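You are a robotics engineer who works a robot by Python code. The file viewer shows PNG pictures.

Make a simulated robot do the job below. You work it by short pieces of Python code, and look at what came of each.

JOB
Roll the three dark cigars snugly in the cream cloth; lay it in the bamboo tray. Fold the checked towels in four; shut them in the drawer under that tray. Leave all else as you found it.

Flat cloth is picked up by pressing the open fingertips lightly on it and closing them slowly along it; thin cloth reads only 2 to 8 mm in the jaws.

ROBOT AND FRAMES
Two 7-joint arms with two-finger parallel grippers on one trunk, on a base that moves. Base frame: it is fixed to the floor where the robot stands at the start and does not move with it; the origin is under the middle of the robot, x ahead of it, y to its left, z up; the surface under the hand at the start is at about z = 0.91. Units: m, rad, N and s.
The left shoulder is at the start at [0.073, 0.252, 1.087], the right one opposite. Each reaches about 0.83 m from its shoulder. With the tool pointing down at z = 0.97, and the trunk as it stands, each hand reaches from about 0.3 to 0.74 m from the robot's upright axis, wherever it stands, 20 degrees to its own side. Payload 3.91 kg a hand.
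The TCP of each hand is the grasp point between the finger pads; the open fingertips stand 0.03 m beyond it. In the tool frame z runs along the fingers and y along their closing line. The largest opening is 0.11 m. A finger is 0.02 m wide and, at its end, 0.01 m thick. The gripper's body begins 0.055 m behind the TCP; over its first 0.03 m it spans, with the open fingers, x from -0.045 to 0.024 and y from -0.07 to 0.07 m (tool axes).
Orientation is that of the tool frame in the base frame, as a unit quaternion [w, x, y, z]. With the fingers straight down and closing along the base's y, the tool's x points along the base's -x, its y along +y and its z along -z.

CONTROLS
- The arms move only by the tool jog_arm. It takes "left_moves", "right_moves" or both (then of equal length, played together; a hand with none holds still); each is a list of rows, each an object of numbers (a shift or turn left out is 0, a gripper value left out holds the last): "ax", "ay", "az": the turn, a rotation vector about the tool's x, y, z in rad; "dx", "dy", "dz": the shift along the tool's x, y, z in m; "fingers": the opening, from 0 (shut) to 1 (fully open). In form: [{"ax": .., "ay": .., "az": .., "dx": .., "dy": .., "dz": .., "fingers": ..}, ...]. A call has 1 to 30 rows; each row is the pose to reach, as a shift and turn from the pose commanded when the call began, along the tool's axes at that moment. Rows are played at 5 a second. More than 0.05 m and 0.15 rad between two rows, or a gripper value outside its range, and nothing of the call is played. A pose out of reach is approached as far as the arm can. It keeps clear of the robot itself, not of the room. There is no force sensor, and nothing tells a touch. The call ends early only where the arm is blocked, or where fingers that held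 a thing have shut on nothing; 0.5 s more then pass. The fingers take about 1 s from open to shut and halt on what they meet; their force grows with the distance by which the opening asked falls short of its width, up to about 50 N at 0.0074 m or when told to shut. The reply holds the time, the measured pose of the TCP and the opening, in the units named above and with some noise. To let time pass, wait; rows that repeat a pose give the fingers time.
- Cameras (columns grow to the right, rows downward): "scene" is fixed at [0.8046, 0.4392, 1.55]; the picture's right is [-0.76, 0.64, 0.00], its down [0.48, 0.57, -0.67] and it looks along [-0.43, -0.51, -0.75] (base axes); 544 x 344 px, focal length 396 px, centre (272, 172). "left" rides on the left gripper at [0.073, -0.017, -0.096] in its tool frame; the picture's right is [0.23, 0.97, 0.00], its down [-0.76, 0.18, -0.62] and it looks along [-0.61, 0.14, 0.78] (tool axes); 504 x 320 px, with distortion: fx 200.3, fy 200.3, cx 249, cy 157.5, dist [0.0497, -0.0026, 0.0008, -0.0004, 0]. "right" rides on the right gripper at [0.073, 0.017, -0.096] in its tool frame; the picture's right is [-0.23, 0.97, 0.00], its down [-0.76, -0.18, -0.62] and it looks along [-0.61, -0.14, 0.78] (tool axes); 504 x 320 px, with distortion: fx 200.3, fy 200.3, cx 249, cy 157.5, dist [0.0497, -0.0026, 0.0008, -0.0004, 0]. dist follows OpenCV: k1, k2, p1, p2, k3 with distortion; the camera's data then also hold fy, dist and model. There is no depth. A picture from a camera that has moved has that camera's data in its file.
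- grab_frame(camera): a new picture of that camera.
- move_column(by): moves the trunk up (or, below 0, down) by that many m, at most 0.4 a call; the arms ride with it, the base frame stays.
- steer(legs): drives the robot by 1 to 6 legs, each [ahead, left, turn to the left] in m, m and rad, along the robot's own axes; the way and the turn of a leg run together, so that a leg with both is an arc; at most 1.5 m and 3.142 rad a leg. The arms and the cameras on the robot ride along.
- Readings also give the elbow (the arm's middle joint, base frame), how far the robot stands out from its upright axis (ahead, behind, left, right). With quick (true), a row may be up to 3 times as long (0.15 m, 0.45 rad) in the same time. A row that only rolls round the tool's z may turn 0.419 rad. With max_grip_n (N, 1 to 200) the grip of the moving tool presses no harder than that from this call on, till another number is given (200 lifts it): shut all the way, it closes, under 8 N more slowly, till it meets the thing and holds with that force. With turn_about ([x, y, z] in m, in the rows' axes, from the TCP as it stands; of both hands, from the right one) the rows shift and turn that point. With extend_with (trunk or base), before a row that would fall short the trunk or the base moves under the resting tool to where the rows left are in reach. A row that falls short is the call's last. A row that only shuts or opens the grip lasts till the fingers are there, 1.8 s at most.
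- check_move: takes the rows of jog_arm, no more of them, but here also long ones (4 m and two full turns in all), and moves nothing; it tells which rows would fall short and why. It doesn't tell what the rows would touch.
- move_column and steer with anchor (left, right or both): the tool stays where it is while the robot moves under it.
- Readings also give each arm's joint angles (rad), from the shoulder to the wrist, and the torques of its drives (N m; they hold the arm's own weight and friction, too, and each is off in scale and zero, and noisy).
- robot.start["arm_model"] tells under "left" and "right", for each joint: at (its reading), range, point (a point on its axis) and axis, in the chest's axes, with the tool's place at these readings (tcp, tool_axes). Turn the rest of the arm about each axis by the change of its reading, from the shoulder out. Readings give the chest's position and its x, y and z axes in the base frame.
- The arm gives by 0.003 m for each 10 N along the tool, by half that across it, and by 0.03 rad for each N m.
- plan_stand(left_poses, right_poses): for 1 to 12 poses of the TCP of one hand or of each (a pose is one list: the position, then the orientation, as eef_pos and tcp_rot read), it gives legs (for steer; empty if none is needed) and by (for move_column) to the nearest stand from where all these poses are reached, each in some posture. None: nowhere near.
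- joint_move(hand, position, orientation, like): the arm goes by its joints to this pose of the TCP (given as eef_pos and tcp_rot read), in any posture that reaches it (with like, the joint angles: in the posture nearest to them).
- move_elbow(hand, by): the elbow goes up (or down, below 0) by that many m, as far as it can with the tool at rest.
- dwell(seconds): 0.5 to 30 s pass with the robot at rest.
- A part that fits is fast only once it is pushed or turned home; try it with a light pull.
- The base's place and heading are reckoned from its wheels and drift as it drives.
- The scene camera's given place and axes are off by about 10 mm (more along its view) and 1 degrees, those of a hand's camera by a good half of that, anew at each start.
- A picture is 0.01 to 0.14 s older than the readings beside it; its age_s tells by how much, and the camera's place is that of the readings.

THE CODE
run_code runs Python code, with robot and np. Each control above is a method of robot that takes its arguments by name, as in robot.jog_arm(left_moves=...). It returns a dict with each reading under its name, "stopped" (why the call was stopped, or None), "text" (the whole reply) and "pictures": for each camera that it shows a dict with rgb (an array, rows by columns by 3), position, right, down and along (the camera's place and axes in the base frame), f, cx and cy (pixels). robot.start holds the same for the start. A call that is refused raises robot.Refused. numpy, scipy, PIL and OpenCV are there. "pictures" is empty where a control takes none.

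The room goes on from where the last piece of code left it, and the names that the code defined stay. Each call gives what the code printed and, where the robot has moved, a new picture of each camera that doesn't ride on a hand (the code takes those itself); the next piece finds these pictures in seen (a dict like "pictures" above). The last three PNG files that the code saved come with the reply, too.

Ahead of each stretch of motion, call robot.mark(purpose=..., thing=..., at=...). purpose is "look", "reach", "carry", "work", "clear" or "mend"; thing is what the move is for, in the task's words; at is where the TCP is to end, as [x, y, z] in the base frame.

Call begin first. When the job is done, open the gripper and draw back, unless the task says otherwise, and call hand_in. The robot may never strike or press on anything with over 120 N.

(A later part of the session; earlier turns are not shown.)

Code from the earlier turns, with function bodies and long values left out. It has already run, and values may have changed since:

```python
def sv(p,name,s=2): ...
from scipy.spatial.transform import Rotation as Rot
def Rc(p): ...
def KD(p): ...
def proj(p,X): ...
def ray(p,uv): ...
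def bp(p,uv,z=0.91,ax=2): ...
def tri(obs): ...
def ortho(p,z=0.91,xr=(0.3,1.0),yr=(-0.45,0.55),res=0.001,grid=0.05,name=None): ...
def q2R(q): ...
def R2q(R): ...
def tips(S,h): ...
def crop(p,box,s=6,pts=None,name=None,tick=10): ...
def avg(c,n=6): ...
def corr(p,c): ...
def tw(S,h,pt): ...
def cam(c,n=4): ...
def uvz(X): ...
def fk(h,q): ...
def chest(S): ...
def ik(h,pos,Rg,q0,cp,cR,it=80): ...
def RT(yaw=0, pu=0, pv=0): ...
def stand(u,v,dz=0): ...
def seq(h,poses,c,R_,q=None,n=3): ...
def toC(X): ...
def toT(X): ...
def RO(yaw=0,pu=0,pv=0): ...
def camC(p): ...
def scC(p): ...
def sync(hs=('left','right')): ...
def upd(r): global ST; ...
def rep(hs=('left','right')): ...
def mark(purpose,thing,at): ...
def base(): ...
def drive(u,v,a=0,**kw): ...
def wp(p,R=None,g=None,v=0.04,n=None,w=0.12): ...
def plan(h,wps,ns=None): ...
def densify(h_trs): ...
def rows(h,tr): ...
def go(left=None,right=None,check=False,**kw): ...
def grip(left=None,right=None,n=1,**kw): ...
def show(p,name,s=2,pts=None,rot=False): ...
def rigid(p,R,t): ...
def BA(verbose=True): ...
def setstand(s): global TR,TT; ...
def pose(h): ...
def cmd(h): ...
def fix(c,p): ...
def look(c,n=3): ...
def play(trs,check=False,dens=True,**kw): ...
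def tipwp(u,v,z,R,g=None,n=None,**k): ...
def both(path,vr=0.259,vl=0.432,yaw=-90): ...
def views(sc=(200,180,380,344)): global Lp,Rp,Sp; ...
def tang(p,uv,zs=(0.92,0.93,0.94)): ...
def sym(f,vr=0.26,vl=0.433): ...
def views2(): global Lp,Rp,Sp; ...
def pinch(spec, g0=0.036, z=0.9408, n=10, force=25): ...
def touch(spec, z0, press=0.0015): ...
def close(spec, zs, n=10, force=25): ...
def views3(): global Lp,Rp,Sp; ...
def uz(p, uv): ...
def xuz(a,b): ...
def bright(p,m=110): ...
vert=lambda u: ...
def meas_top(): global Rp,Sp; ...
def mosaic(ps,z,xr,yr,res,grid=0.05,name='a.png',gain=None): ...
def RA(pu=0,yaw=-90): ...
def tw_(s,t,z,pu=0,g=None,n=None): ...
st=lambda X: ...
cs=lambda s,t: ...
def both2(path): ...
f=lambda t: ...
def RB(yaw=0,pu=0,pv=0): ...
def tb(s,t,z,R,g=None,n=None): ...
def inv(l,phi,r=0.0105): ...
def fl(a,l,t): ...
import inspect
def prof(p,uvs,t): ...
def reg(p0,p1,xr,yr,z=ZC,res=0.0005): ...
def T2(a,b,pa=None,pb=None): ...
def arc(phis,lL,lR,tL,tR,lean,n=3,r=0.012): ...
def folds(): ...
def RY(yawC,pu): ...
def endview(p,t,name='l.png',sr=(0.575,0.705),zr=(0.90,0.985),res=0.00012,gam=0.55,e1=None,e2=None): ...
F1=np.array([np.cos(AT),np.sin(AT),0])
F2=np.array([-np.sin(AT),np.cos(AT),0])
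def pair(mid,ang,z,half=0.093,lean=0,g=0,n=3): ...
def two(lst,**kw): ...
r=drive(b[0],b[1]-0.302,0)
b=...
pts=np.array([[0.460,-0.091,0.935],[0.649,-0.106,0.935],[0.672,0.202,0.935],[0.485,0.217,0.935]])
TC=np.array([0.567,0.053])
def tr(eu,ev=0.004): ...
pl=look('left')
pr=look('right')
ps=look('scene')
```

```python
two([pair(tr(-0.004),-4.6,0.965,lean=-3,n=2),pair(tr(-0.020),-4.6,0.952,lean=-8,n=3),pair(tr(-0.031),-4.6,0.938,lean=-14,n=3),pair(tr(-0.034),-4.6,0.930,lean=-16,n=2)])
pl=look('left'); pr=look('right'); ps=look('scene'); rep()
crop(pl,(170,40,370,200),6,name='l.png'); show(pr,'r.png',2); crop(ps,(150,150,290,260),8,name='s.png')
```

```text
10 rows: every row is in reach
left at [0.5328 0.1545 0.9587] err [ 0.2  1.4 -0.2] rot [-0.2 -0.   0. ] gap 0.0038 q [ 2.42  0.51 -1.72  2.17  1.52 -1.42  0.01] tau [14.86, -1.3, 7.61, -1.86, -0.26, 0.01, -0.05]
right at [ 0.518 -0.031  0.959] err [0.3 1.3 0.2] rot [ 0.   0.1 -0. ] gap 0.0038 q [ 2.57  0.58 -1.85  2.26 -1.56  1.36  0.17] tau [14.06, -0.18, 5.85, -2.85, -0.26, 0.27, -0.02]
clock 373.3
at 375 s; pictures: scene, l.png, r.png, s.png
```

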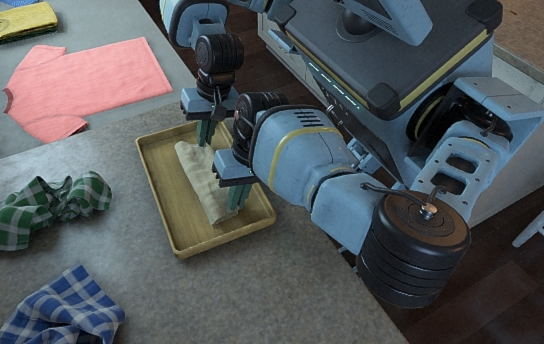

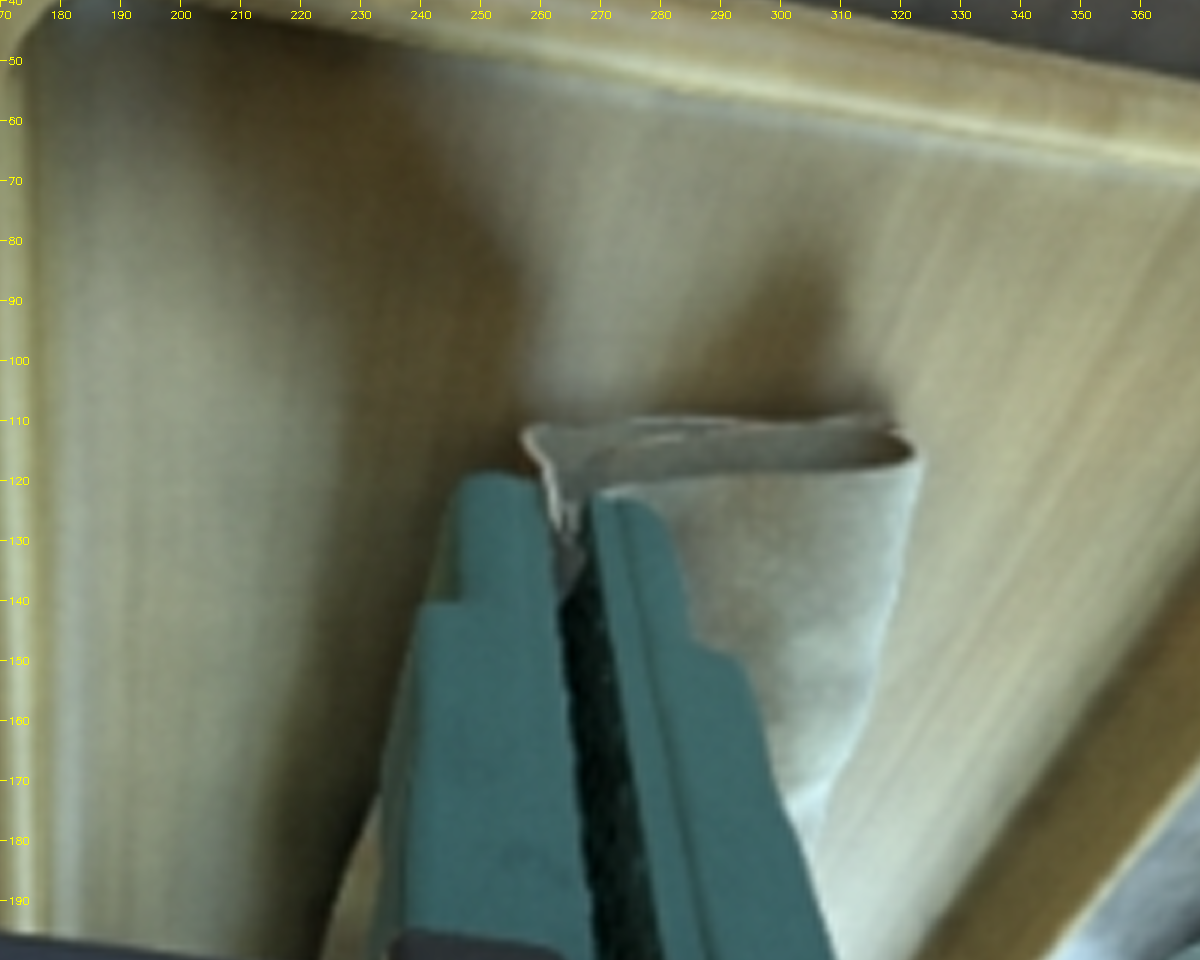

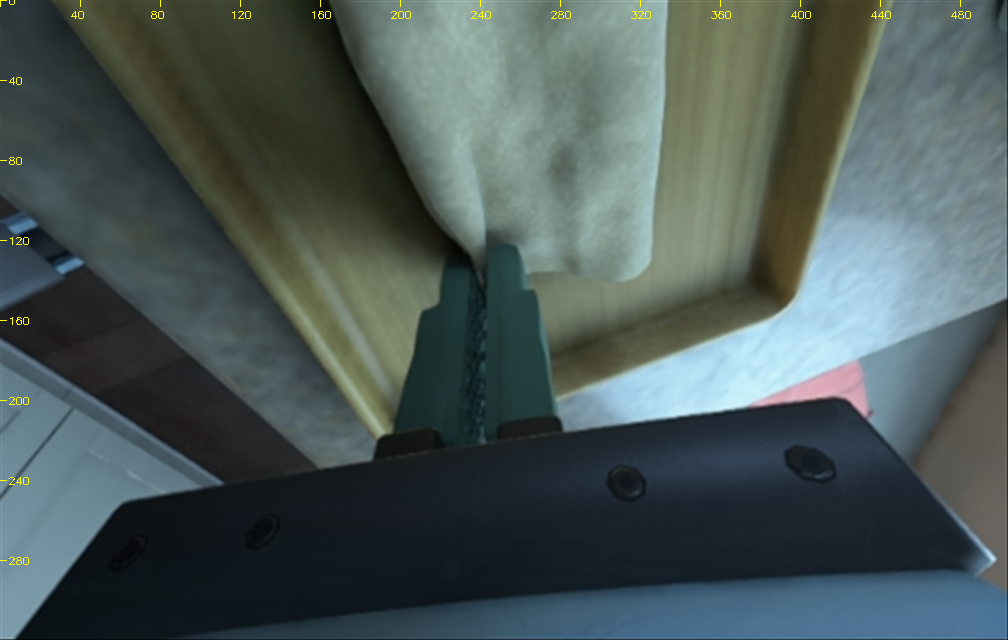

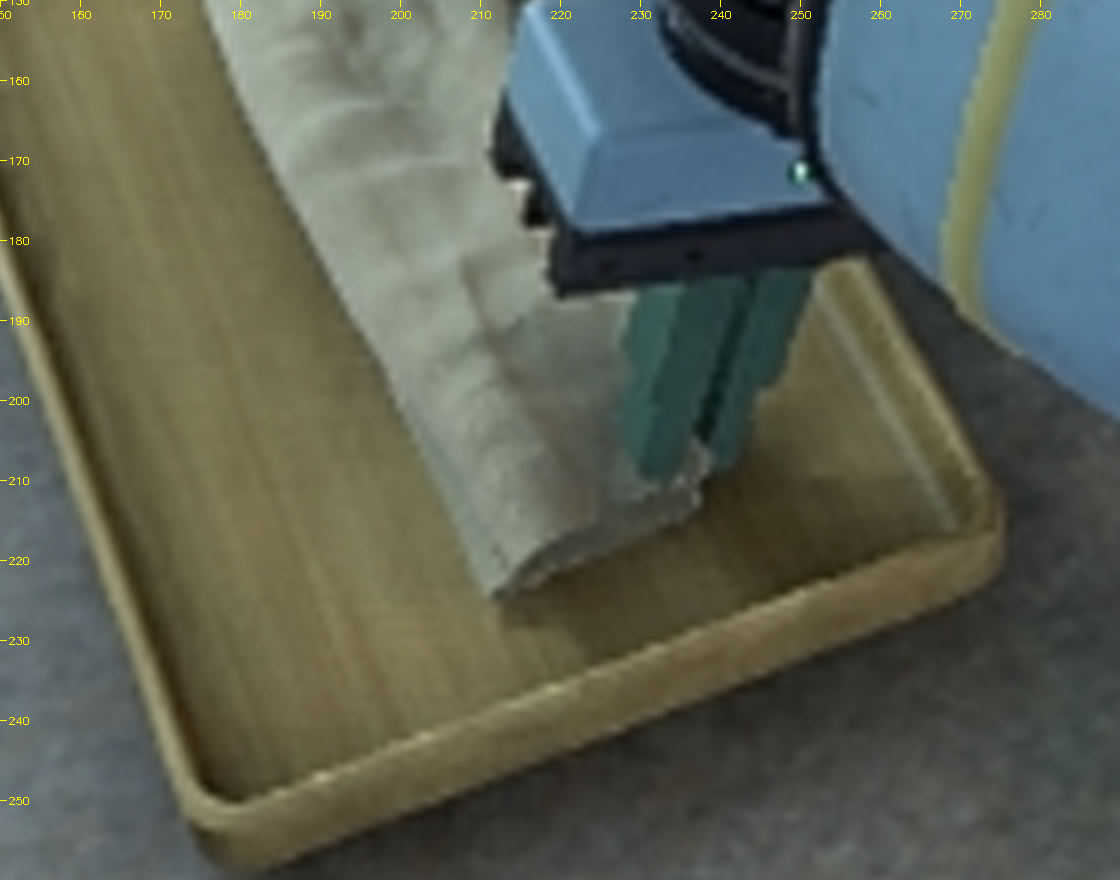

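```python
mark('clear','cream cloth roll',[0.60,0.06,1.06])
two([pair(tr(-0.034),-4.6,0.931,lean=-16,g=0.015,n=3),pair(tr(-0.039),-4.6,0.955,half=0.096,lean=-12,g=0.018,n=2),pair(tr(0.0),-4.6,1.03,half=0.11,lean=0,g=0.035,n=3)])
pl=look('left'); pr=look('right'); ps=look('scene'); rep()
show(pl,'l.png',2); show(pr,'r.png',2); crop(ps,(130,110,290,260),7,name='s.png')
```

```text
8 rows: every row is in reach
left at [0.5767 0.1674 1.0593] err [ 0.6  0.8 -0.7] rot [-0.2 -0.3 -0.1] gap 0.0345 q [ 2.5   0.47 -1.6   1.73  1.94 -1.66 -0.38] tau [16.18, -1.09, 7.54, -2.41, -0.09, 0.09, 0.01]
right at [ 0.5593 -0.0517  1.06  ] err [0.8 1.  0. ] rot [ 0.1 -0.2  0.1] gap 0.0354 q [ 2.64  0.6  -1.72  1.85 -1.12  1.6  -0.26] tau [15.51, -0.68, 7.57, -3.26, 0.01, 0.31, 0.09]
clock 382.8
at 383 s; pictures: scene, l.png, r.png, s.png
```

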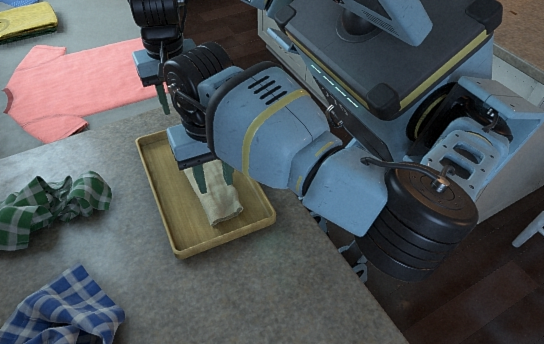

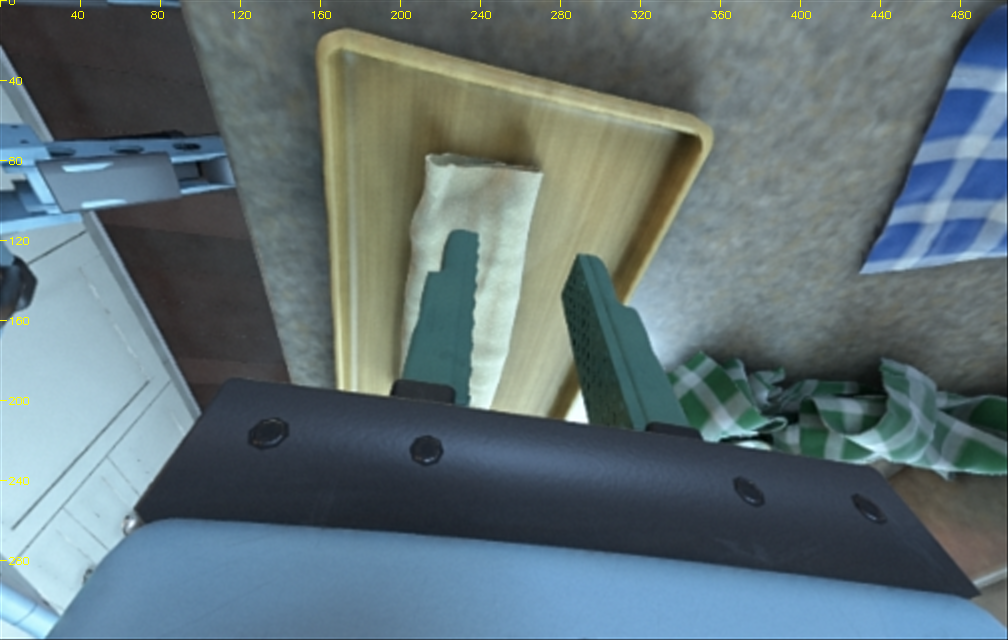

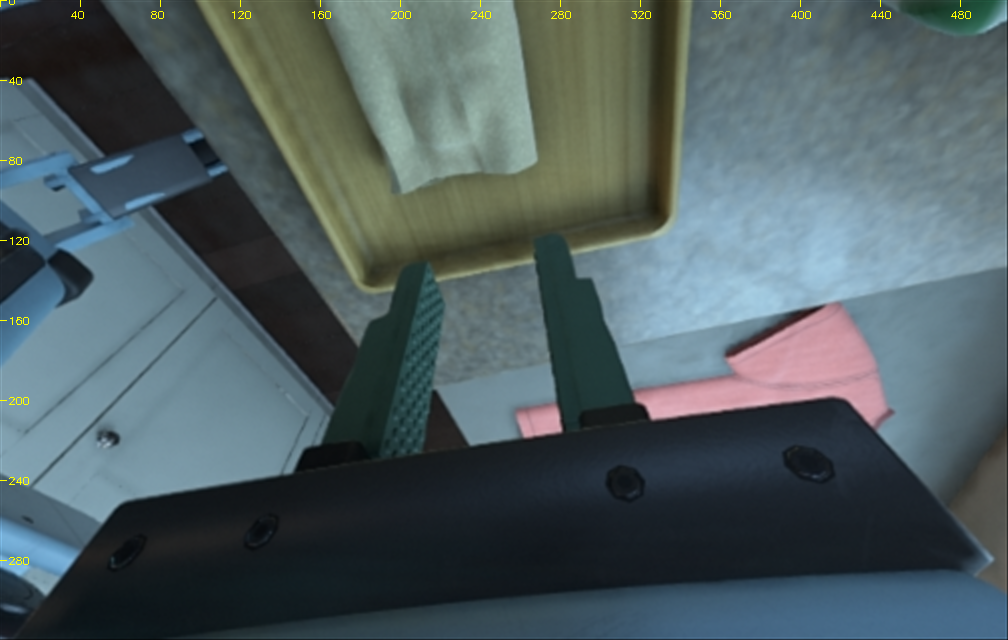

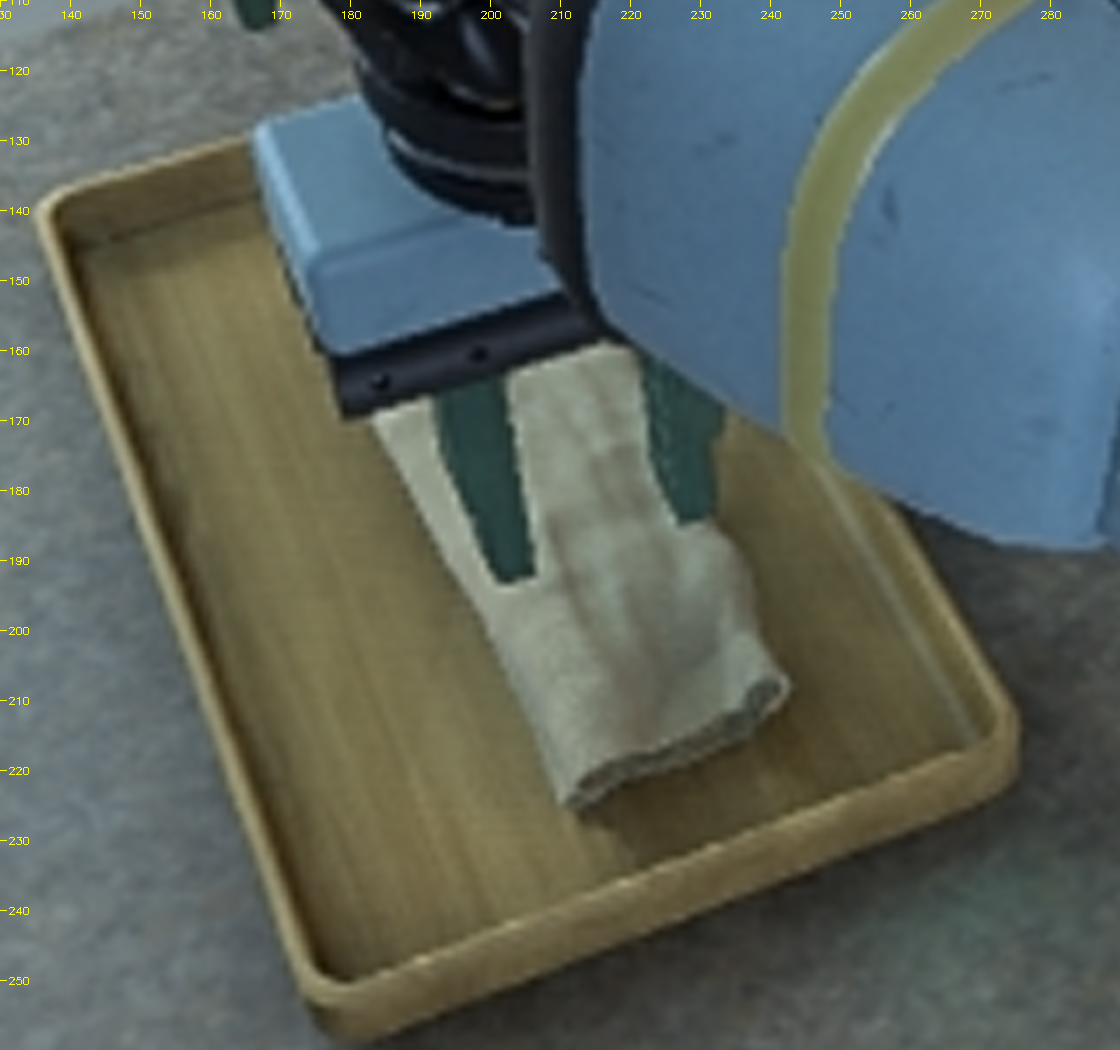

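```python
X=bp(pl,[[213,78],[271,86],[204,130],[259,140]],0.925); print(np.c_[(X[:,:2]-TC)@F1[:2],(X[:,:2]-TC)@F2[:2]].round(3))
X=bp(pr,[[197,95],[268,79],[163,10],[258,10]],0.925); print(np.c_[(X[:,:2]-TC)@F1[:2],(X[:,:2]-TC)@F2[:2]].round(3))
ps=look('scene',8)
crop(ps,(0,0,100,60),10,name='l.png'); crop(ps,(0,150,140,344),6,name='s.png'); crop(pl,(320,0,504,250),5,name='r.png')
```

```text
[[-0.047  0.111]
 [ 0.018  0.116]
 [-0.052  0.042]
 [ 0.023  0.042]]
[[-0.055 -0.103]
 [ 0.027 -0.103]
 [-0.055 -0.026]
 [ 0.027 -0.043]]
at 383 s; pictures: l.png, s.png, r.png
```

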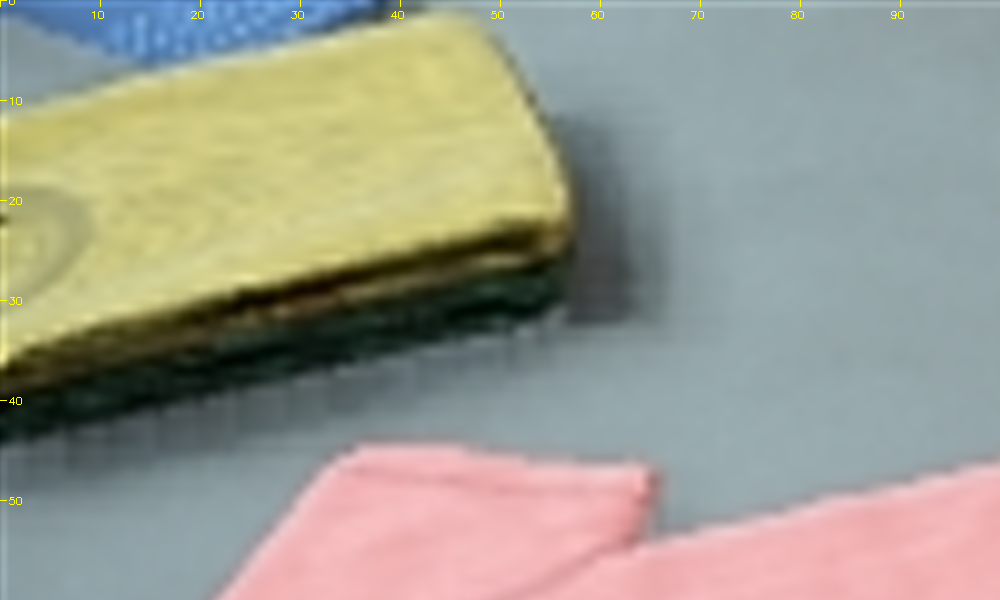

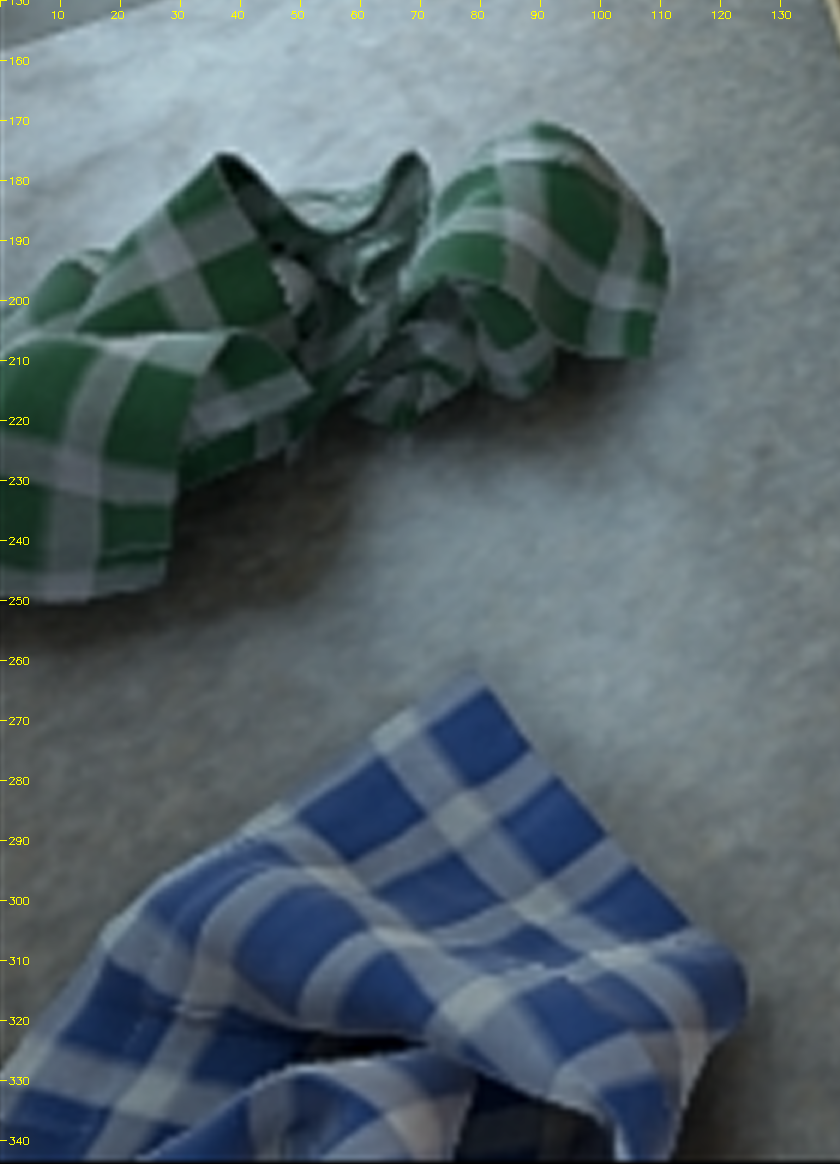

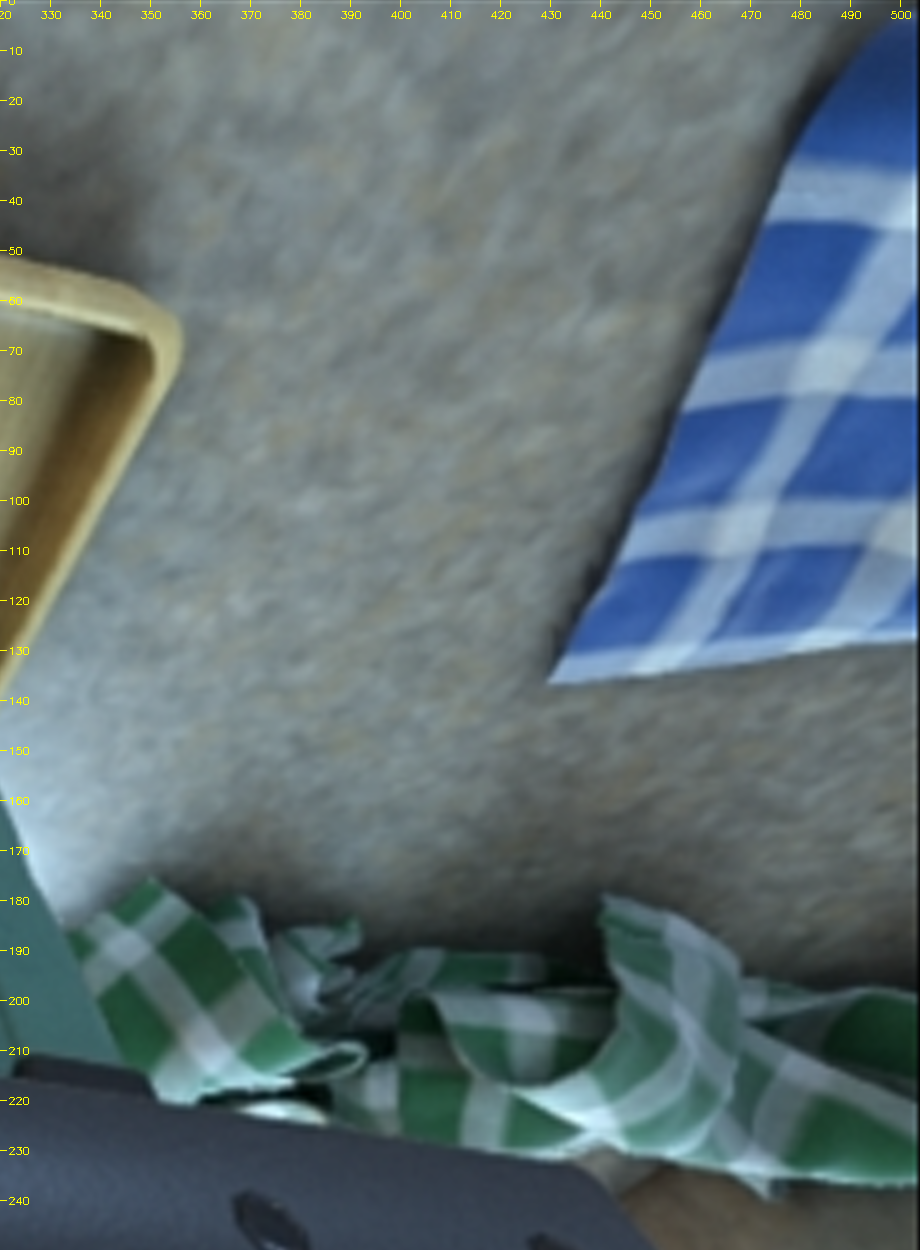

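```python
PLa,PRa=pl,pr
mark('reach','green checked towel',[0.745,0.03,0.95])
L=[wp([0.72,0.23,1.13],RO(0,-15,0),0.05,v=0.05)]; Rr=[wp([0.71,-0.03,1.10],RO(0,-12,0),0.05,v=0.05)]
r=go(left=L,right=Rr,check=True); print(r['text'][:400])
if 'every row' in r['text']: go(left=L,right=Rr)
pl=look('left',4); pr=look('right',4); ps=look('scene'); rep()
crop(pl,(100,0,400,200),4,name='l.png'); crop(pr,(100,0,400,200),4,name='r.png')
```

```text
14 rows: every row is in reach
every row is in reach
left at [0.7205 0.2308 1.1295] err [ 0.5  0.8 -0.5] rot [-0.1 -0.2  0.1] gap 0.0496 q [ 2.62  0.41 -1.74  1.26  1.81 -1.58  0.82] tau [19.01, -1.47, 6.96, -2.77, -0.27, 0.27, -0.01]
right at [ 0.7105 -0.0293  1.0997] err [ 0.5  0.7 -0.3] rot [-0.1 -0.2 -0.1] gap 0.0493 q [ 2.5   0.35 -1.59  1.26 -1.42  1.66 -2.22] tau [20.13, 1.23, 5.81, -1.97, -0.16, 0.01, 0.1]
clock 386.2
at 386 s; pictures: scene, l.png, r.png
```

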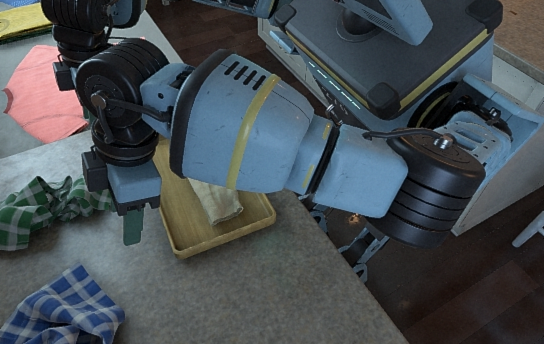

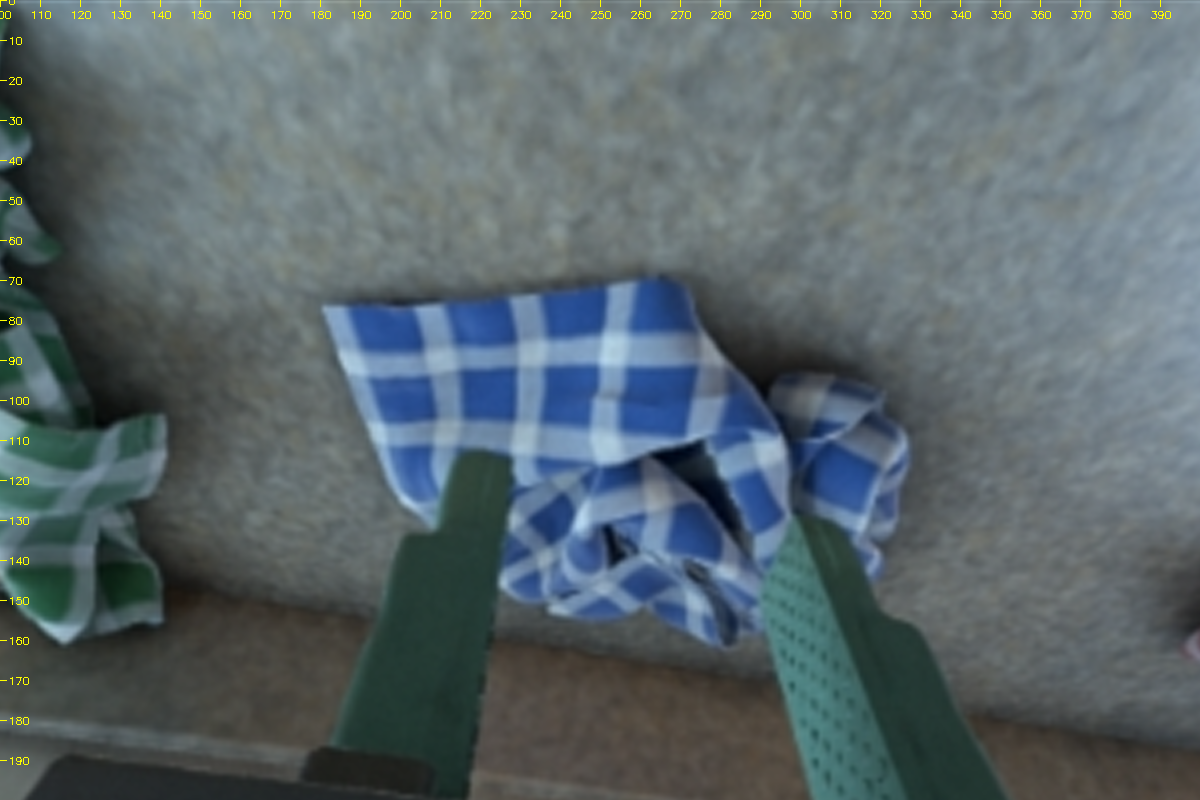

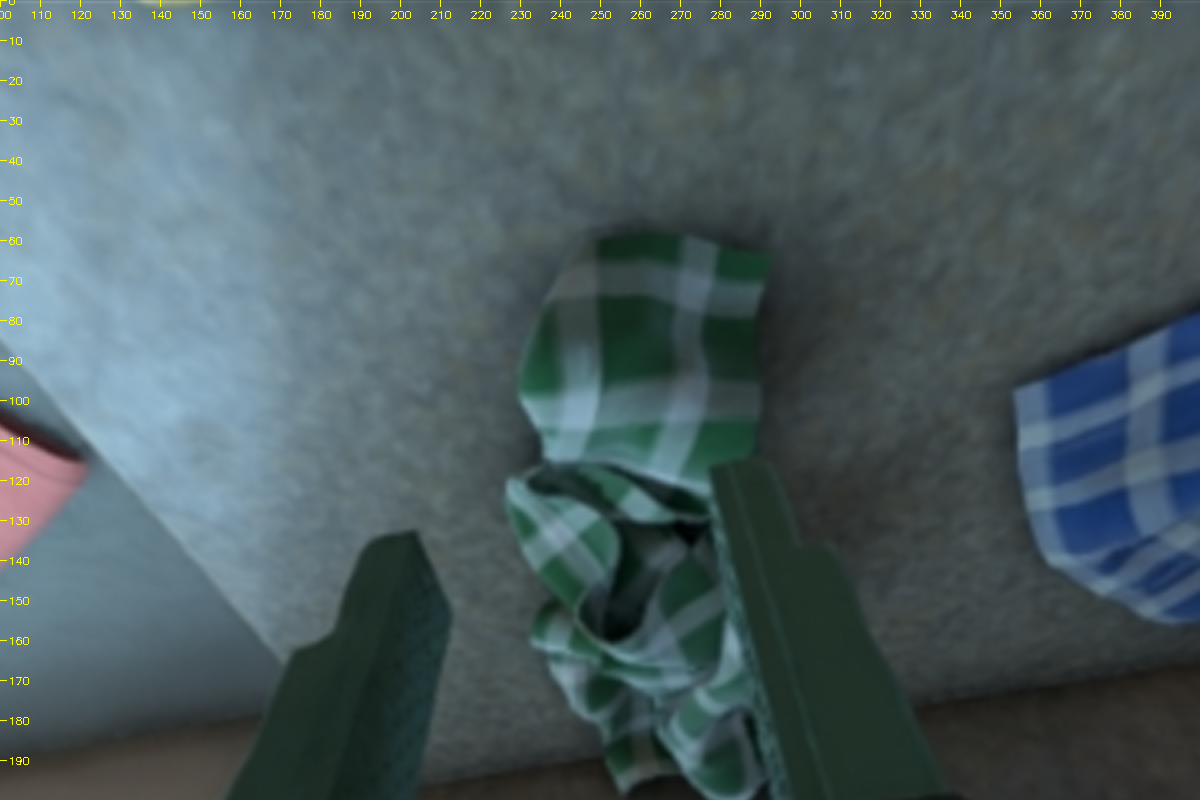

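```python
ps0=ps
def T3(lst):
    X,e=tri(lst); return X.round(4).tolist(),e
print('g1',T3([(pr,[292.5,64]),(ps,[108.5,209.5]),(PLa,[350,175.5])]))
print('g2',T3([(pl,[141,104]),(ps,[27,247]),(PLa,[441,179])]))
print('g3',bp(pl,[[140,155]],0.92).round(3))
print('b1',T3([(pl,[180.5,76.5]),(ps,[79,262]),(PLa,[429.5,136.5]),(pr,[353.5,97])]))
show(pl,'l.png',2); crop(pr,(220,45,310,135),10,name='r.png'); crop(ps,(60,160,130,225),14,name='s.png')
```

```text
g1 ([0.7547, 0.0347, 0.9138], [0.0021, 0.003, 0.0017])
g2 ([0.9008, 0.0501, 0.9168], [0.0013, 0.0006, 0.0009])
g3 [[1.067 0.016 0.92 ]]
b1 ([0.8289, 0.122, 0.9135], [0.0008, 0.0028, 0.0008, 0.0018])
at 386 s; pictures: l.png, r.png, s.png
```

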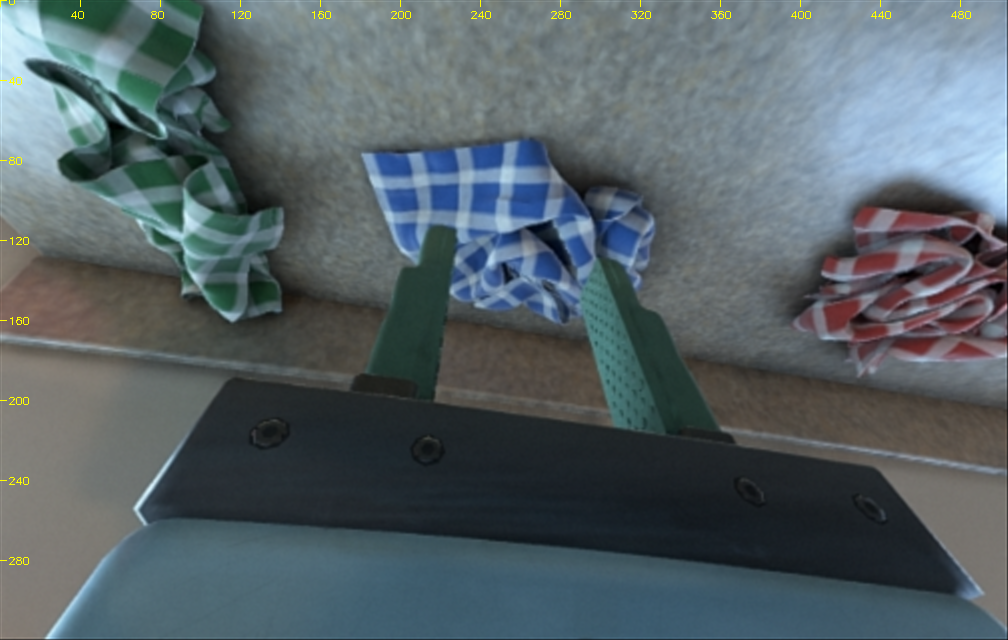

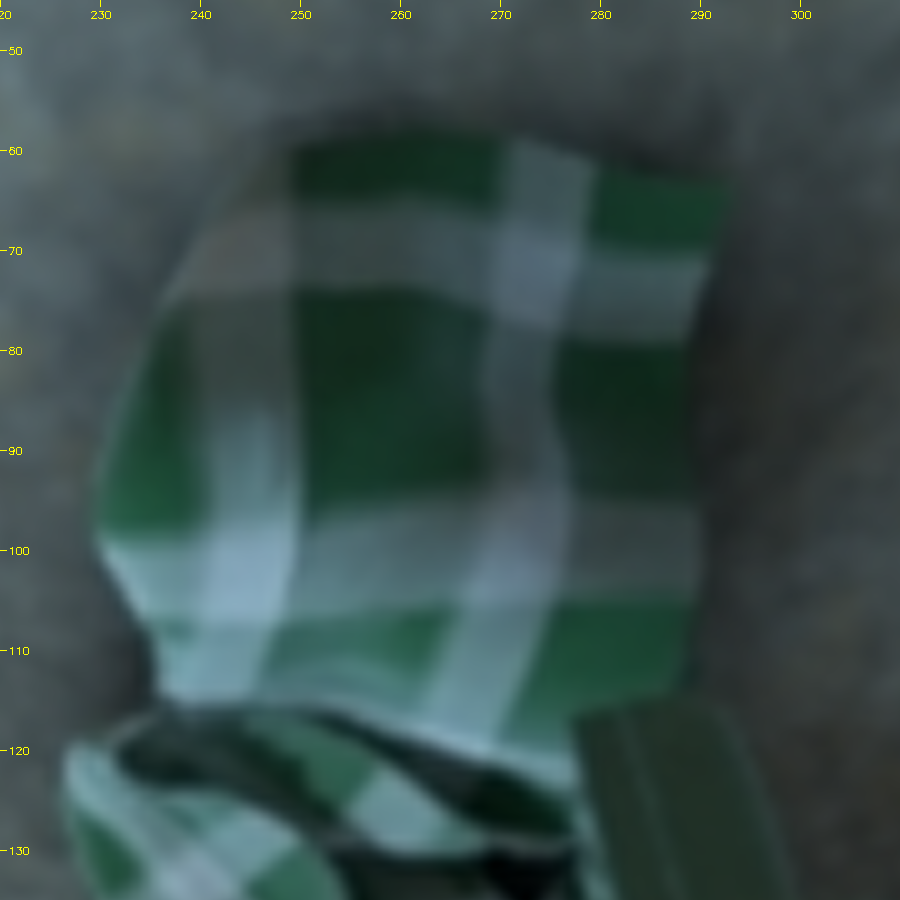

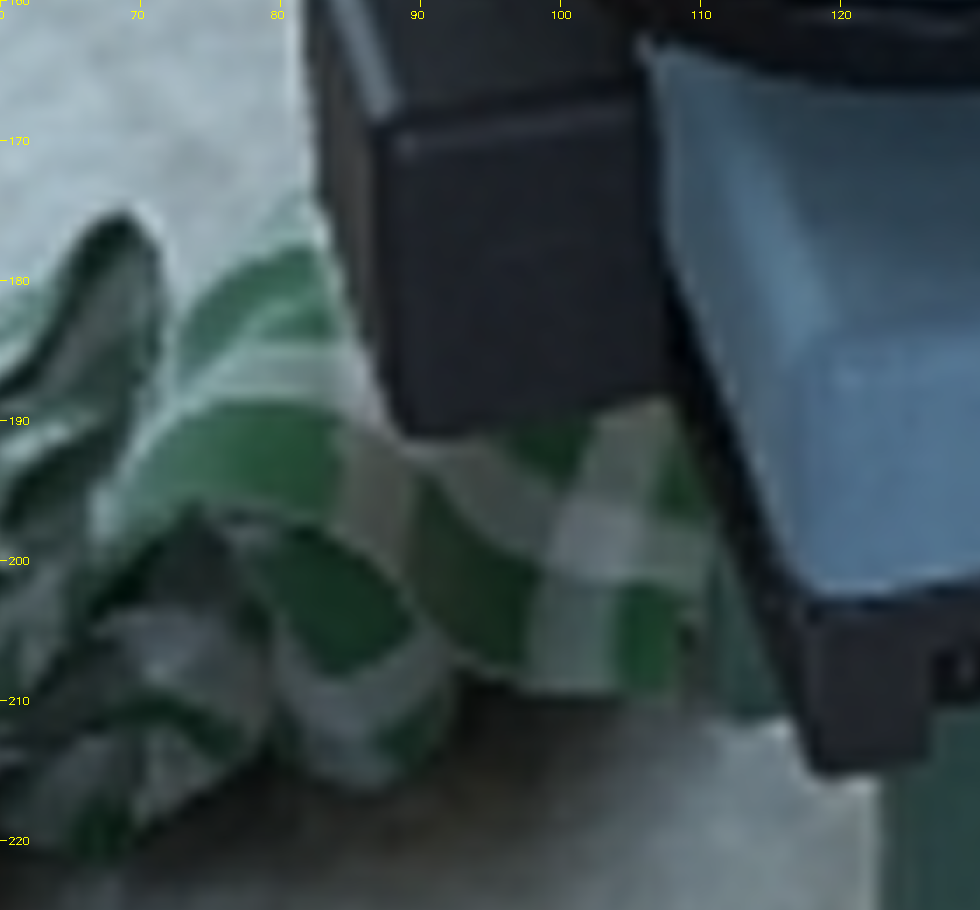

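```python
def ok(**kw):
    r=go(check=True,**kw); t=r['text']; return 'OK' if 'every row' in t else t[:260]
import io,contextlib
def okq(**kw):
    with contextlib.redirect_stdout(io.StringIO()): return ok(**kw)
for yaw,pu,pv in [(0,-30,0),(0,-40,0),(0,-50,0),(15,-40,-10)]:
    print('R g2',yaw,pu,pv,okq(right=[tipwp(0.912,0.04,0.915,RO(yaw,pu,pv),0.035,v=0.049)]))
for yaw,pu,pv in [(0,-15,0),(0,-25,0),(-20,-25,9)]:
    print('L g1',yaw,pu,pv,okq(left=[tipwp(0.766,0.024,0.915,RO(yaw,pu,pv),0.035,v=0.049)],right=[wp([0.62,-0.22,1.12],RO(0,-12,0),0.04,v=0.049)]))
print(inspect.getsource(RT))
crop(pl,(70,60,160,170),9,name='l.png'); crop(ps0,(0,190,60,260),14,name='s.png')
```

```text
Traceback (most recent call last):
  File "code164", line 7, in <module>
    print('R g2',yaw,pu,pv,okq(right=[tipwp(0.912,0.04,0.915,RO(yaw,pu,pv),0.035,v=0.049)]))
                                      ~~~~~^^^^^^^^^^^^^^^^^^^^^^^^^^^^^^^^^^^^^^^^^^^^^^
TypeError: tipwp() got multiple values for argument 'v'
at 386 s; pictures: none, as the robot has not moved
```

```python
def tw(p,R,g=None,n=None,v=0.04,w=0.12): return wp(np.array(p,float)-0.03*R[:,2],R,g,v=v,n=n,w=w)
for yaw,pu,pv in [(0,-30,0),(0,-40,0),(0,-50,0),(15,-40,-10)]:
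    print('R g2',yaw,pu,pv,okq(right=[tw([0.912,0.04,0.915],RO(yaw,pu,pv),0.035)]))
for yaw,pu,pv in [(0,-15,0),(0,-25,0),(-20,-25,9)]:
    print('L g1',yaw,pu,pv,okq(left=[tw([0.766,0.024,0.915],RO(yaw,pu,pv),0.035)],right=[wp([0.62,-0.22,1.12],RO(0,-12,0),0.04)]))
crop(pl,(70,60,160,170),9,name='l.png'); crop(ps0,(0,190,60,260),14,name='s.png')
```

```text
R g2 0 -30 0 right hand would fall short: row 7 (row 7: the arm is stretched; short by 0.034 m and 0.035 rad; no clear posture reaches the last pose from here; it does with the base 0.1 m ahead and 0.0 to the left; with extend_with the robot looks for a place from which th
R g2 0 -40 0 OK
R g2 0 -50 0 OK
R g2 15 -40 -10 OK
L g1 0 -15 0 OK
L g1 0 -25 0 OK
L g1 -20 -25 9 OK
at 386 s; pictures: scene, l.png, s.png
```

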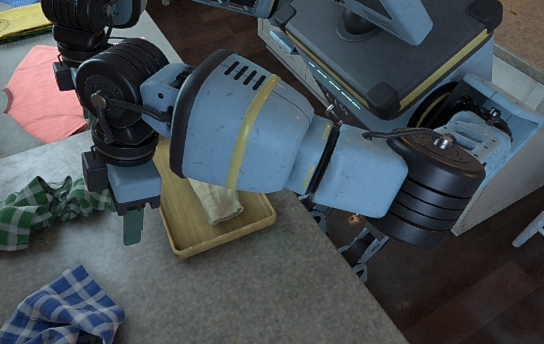

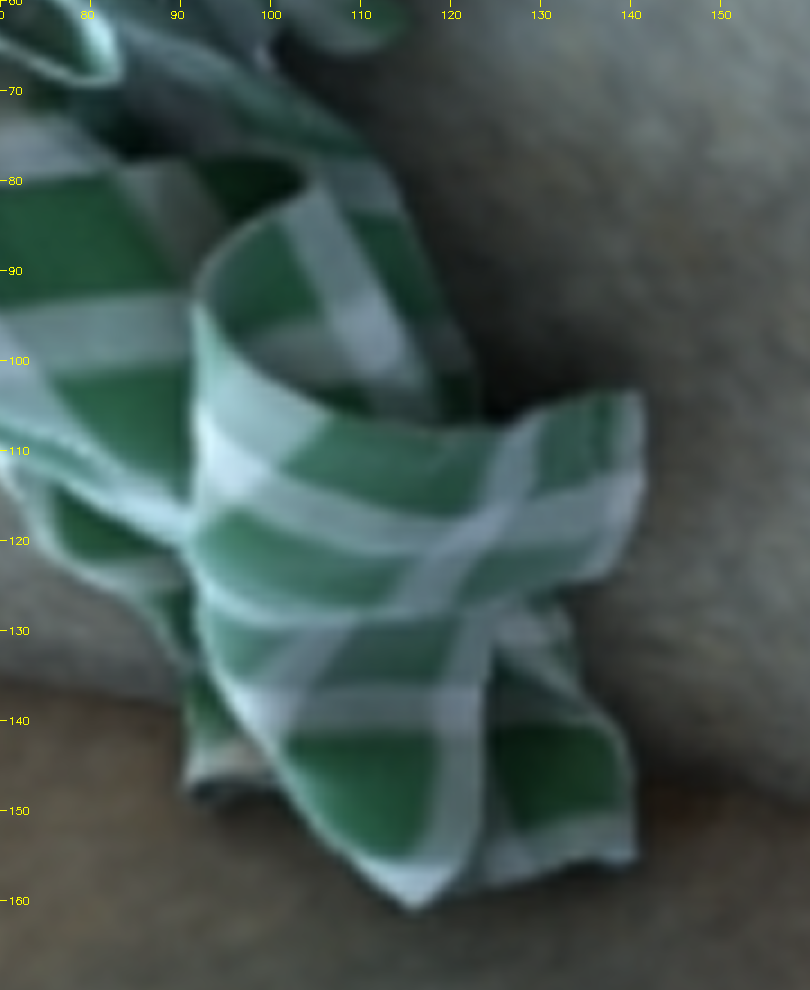

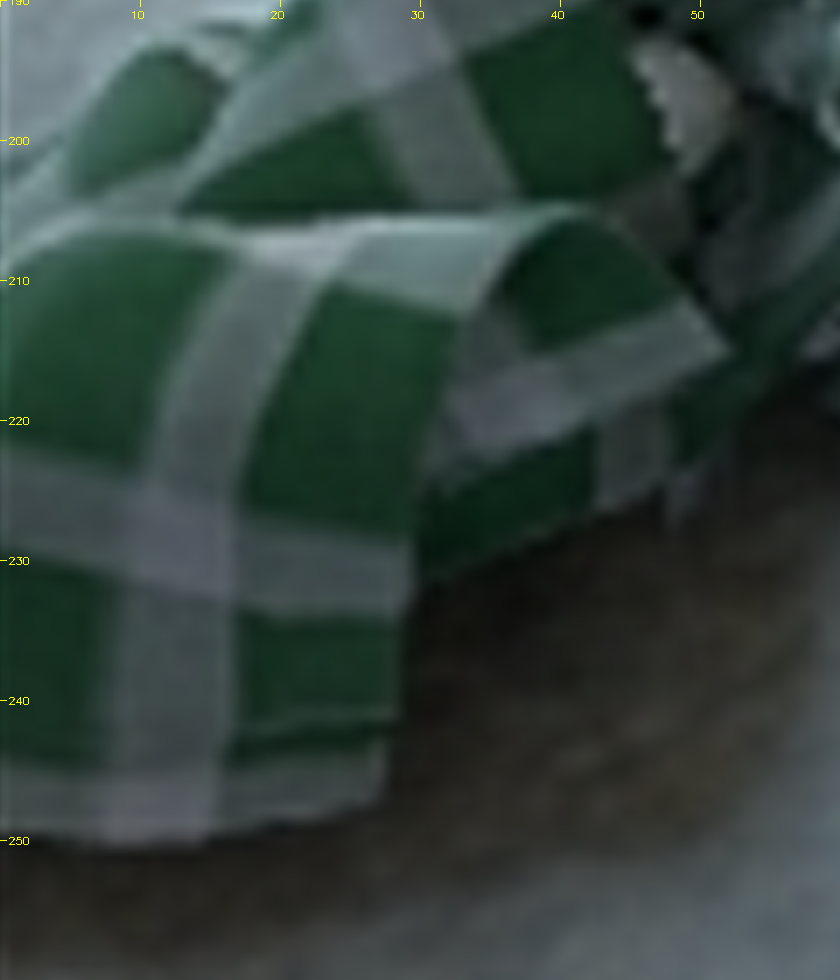

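```python
Raway=[wp([0.66,-0.17,1.05],RO(20,-12,0),0.0)]
for yaw,pu,pv in [(0,-45,0),(0,-55,0),(-15,-45,14),(-20,-50,18)]:
    R=Rot.from_euler('z',yaw,degrees=True).as_matrix()@RO(0,pu,0)
    print('L g2',yaw,pu,okq(left=[tw([0.912,0.04,0.915],R,0.035)],right=Raway))
print('R g1',okq(right=[tw([0.766,0.024,0.915],RO(0,-12,0),0.035)]))
```

```text
L g2 0 -45 left hand would fall short: row 9 (row 9: the arm would meet the robot's body; short by 0.027 m and 0.035 rad; no clear posture reaches the last pose from here; it does with the base 0.1 m ahead and 0.0 to the left; with extend_with the robot looks for a place
L g2 0 -55 OK
L g2 -15 -45 OK
L g2 -20 -50 OK
R g1 OK
at 386 s; pictures: scene
```

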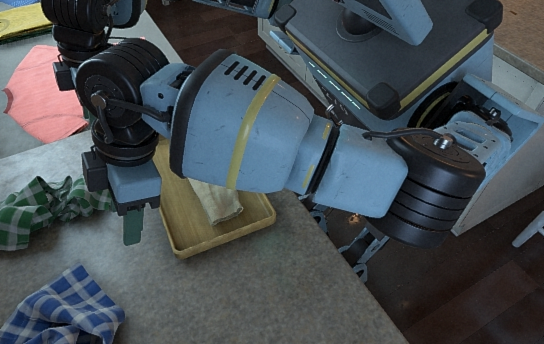

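```python
pS=look('scene'); pL=look('left'); pR=look('right')
show(pS,'s.png',2); show(pL,'l.png',2); show(pR,'r.png',2)
rep()
```

```text
left at [0.7205 0.2308 1.1295] err [ 0.5  0.8 -0.5] rot [-0.1 -0.2  0.1] gap 0.0496 q [ 2.62  0.41 -1.74  1.26  1.81 -1.58  0.82] tau [19.01, -1.47, 6.96, -2.77, -0.27, 0.27, -0.01]
right at [ 0.7105 -0.0293  1.0997] err [ 0.5  0.7 -0.3] rot [-0.1 -0.2 -0.1] gap 0.0493 q [ 2.5   0.35 -1.59  1.26 -1.42  1.66 -2.22] tau [20.13, 1.23, 5.81, -1.97, -0.16, 0.01, 0.1]
clock 386.2
at 386 s; pictures: s.png, l.png, r.png
```

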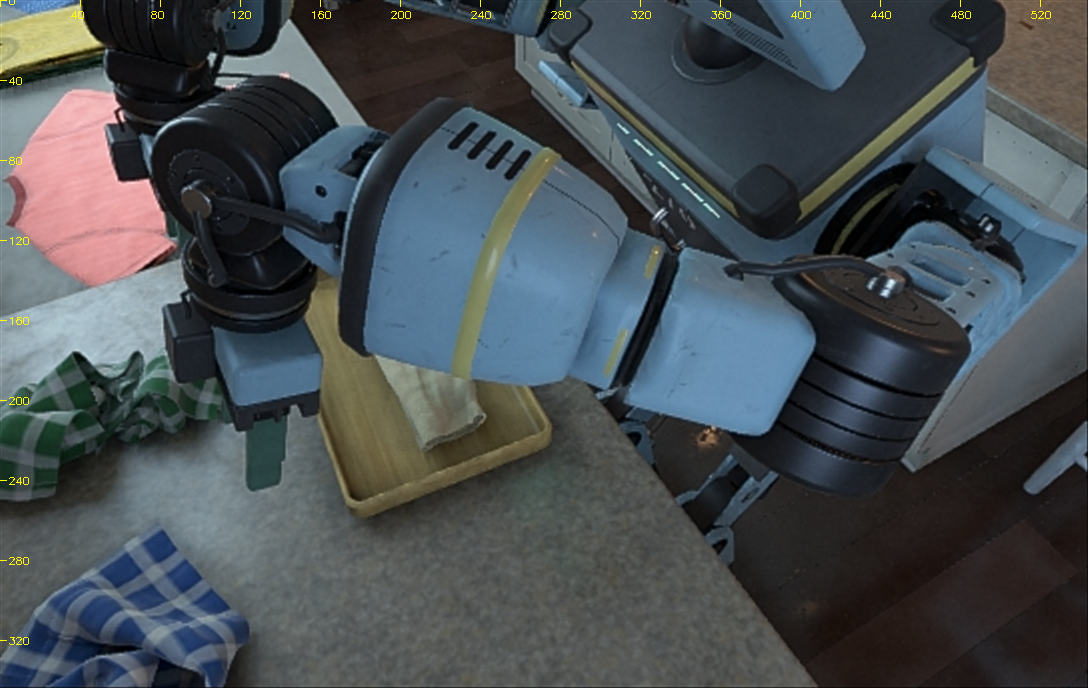

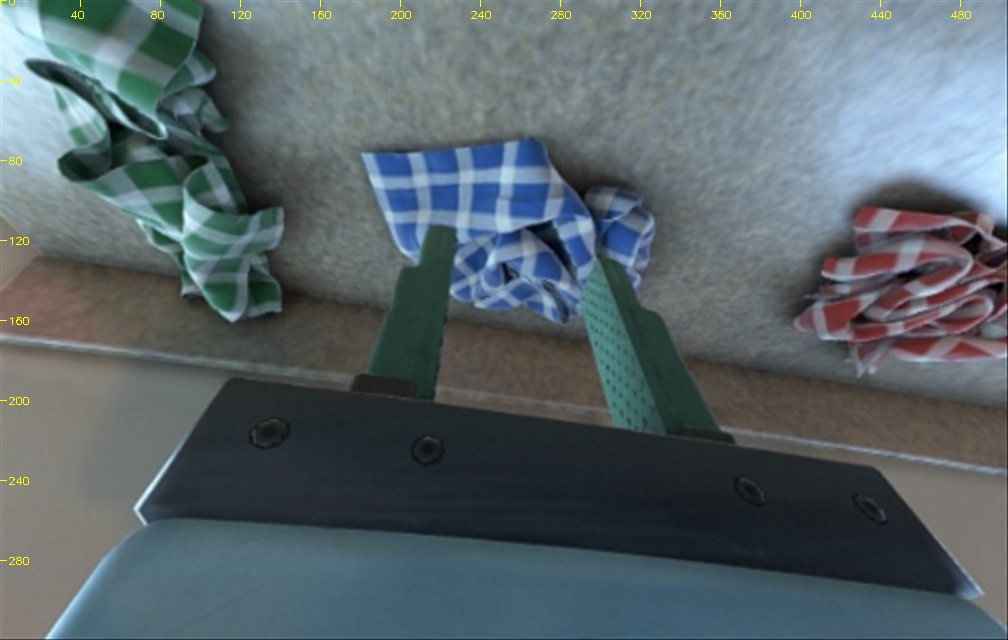

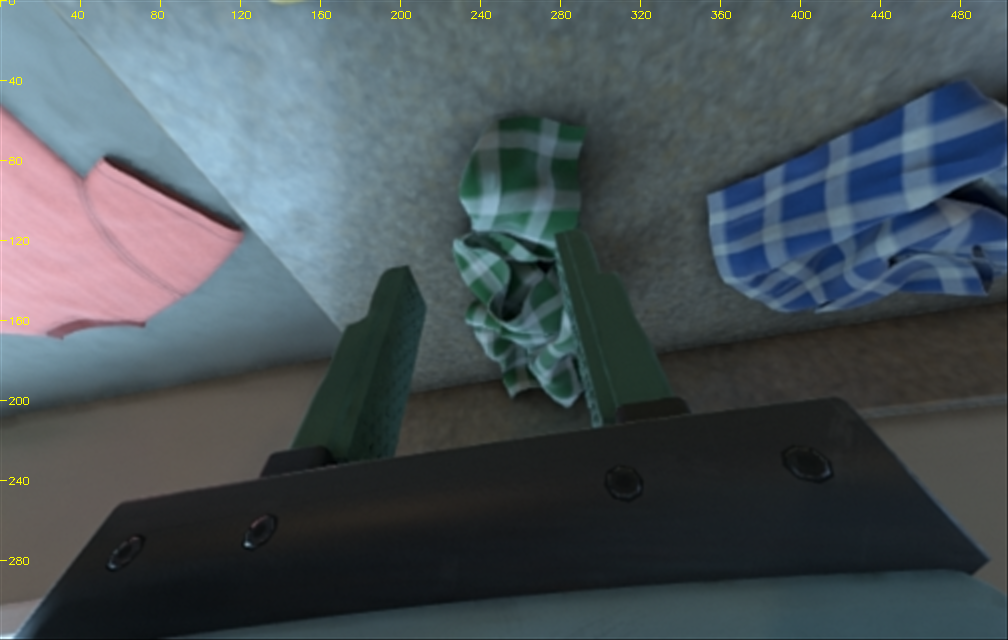

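```python
import time
mosaic([pL,pR,pS],0.915,(0.70,1.08),(-0.16,0.14),0.0007,0.05,'a.png')
o=crop(pR,(205,40,325,220),5,name='b.png')
o=crop(pL,(0,0,160,180),5,name='c.png')
```

```text
at 386 s; pictures: a.png, b.png, c.png
```

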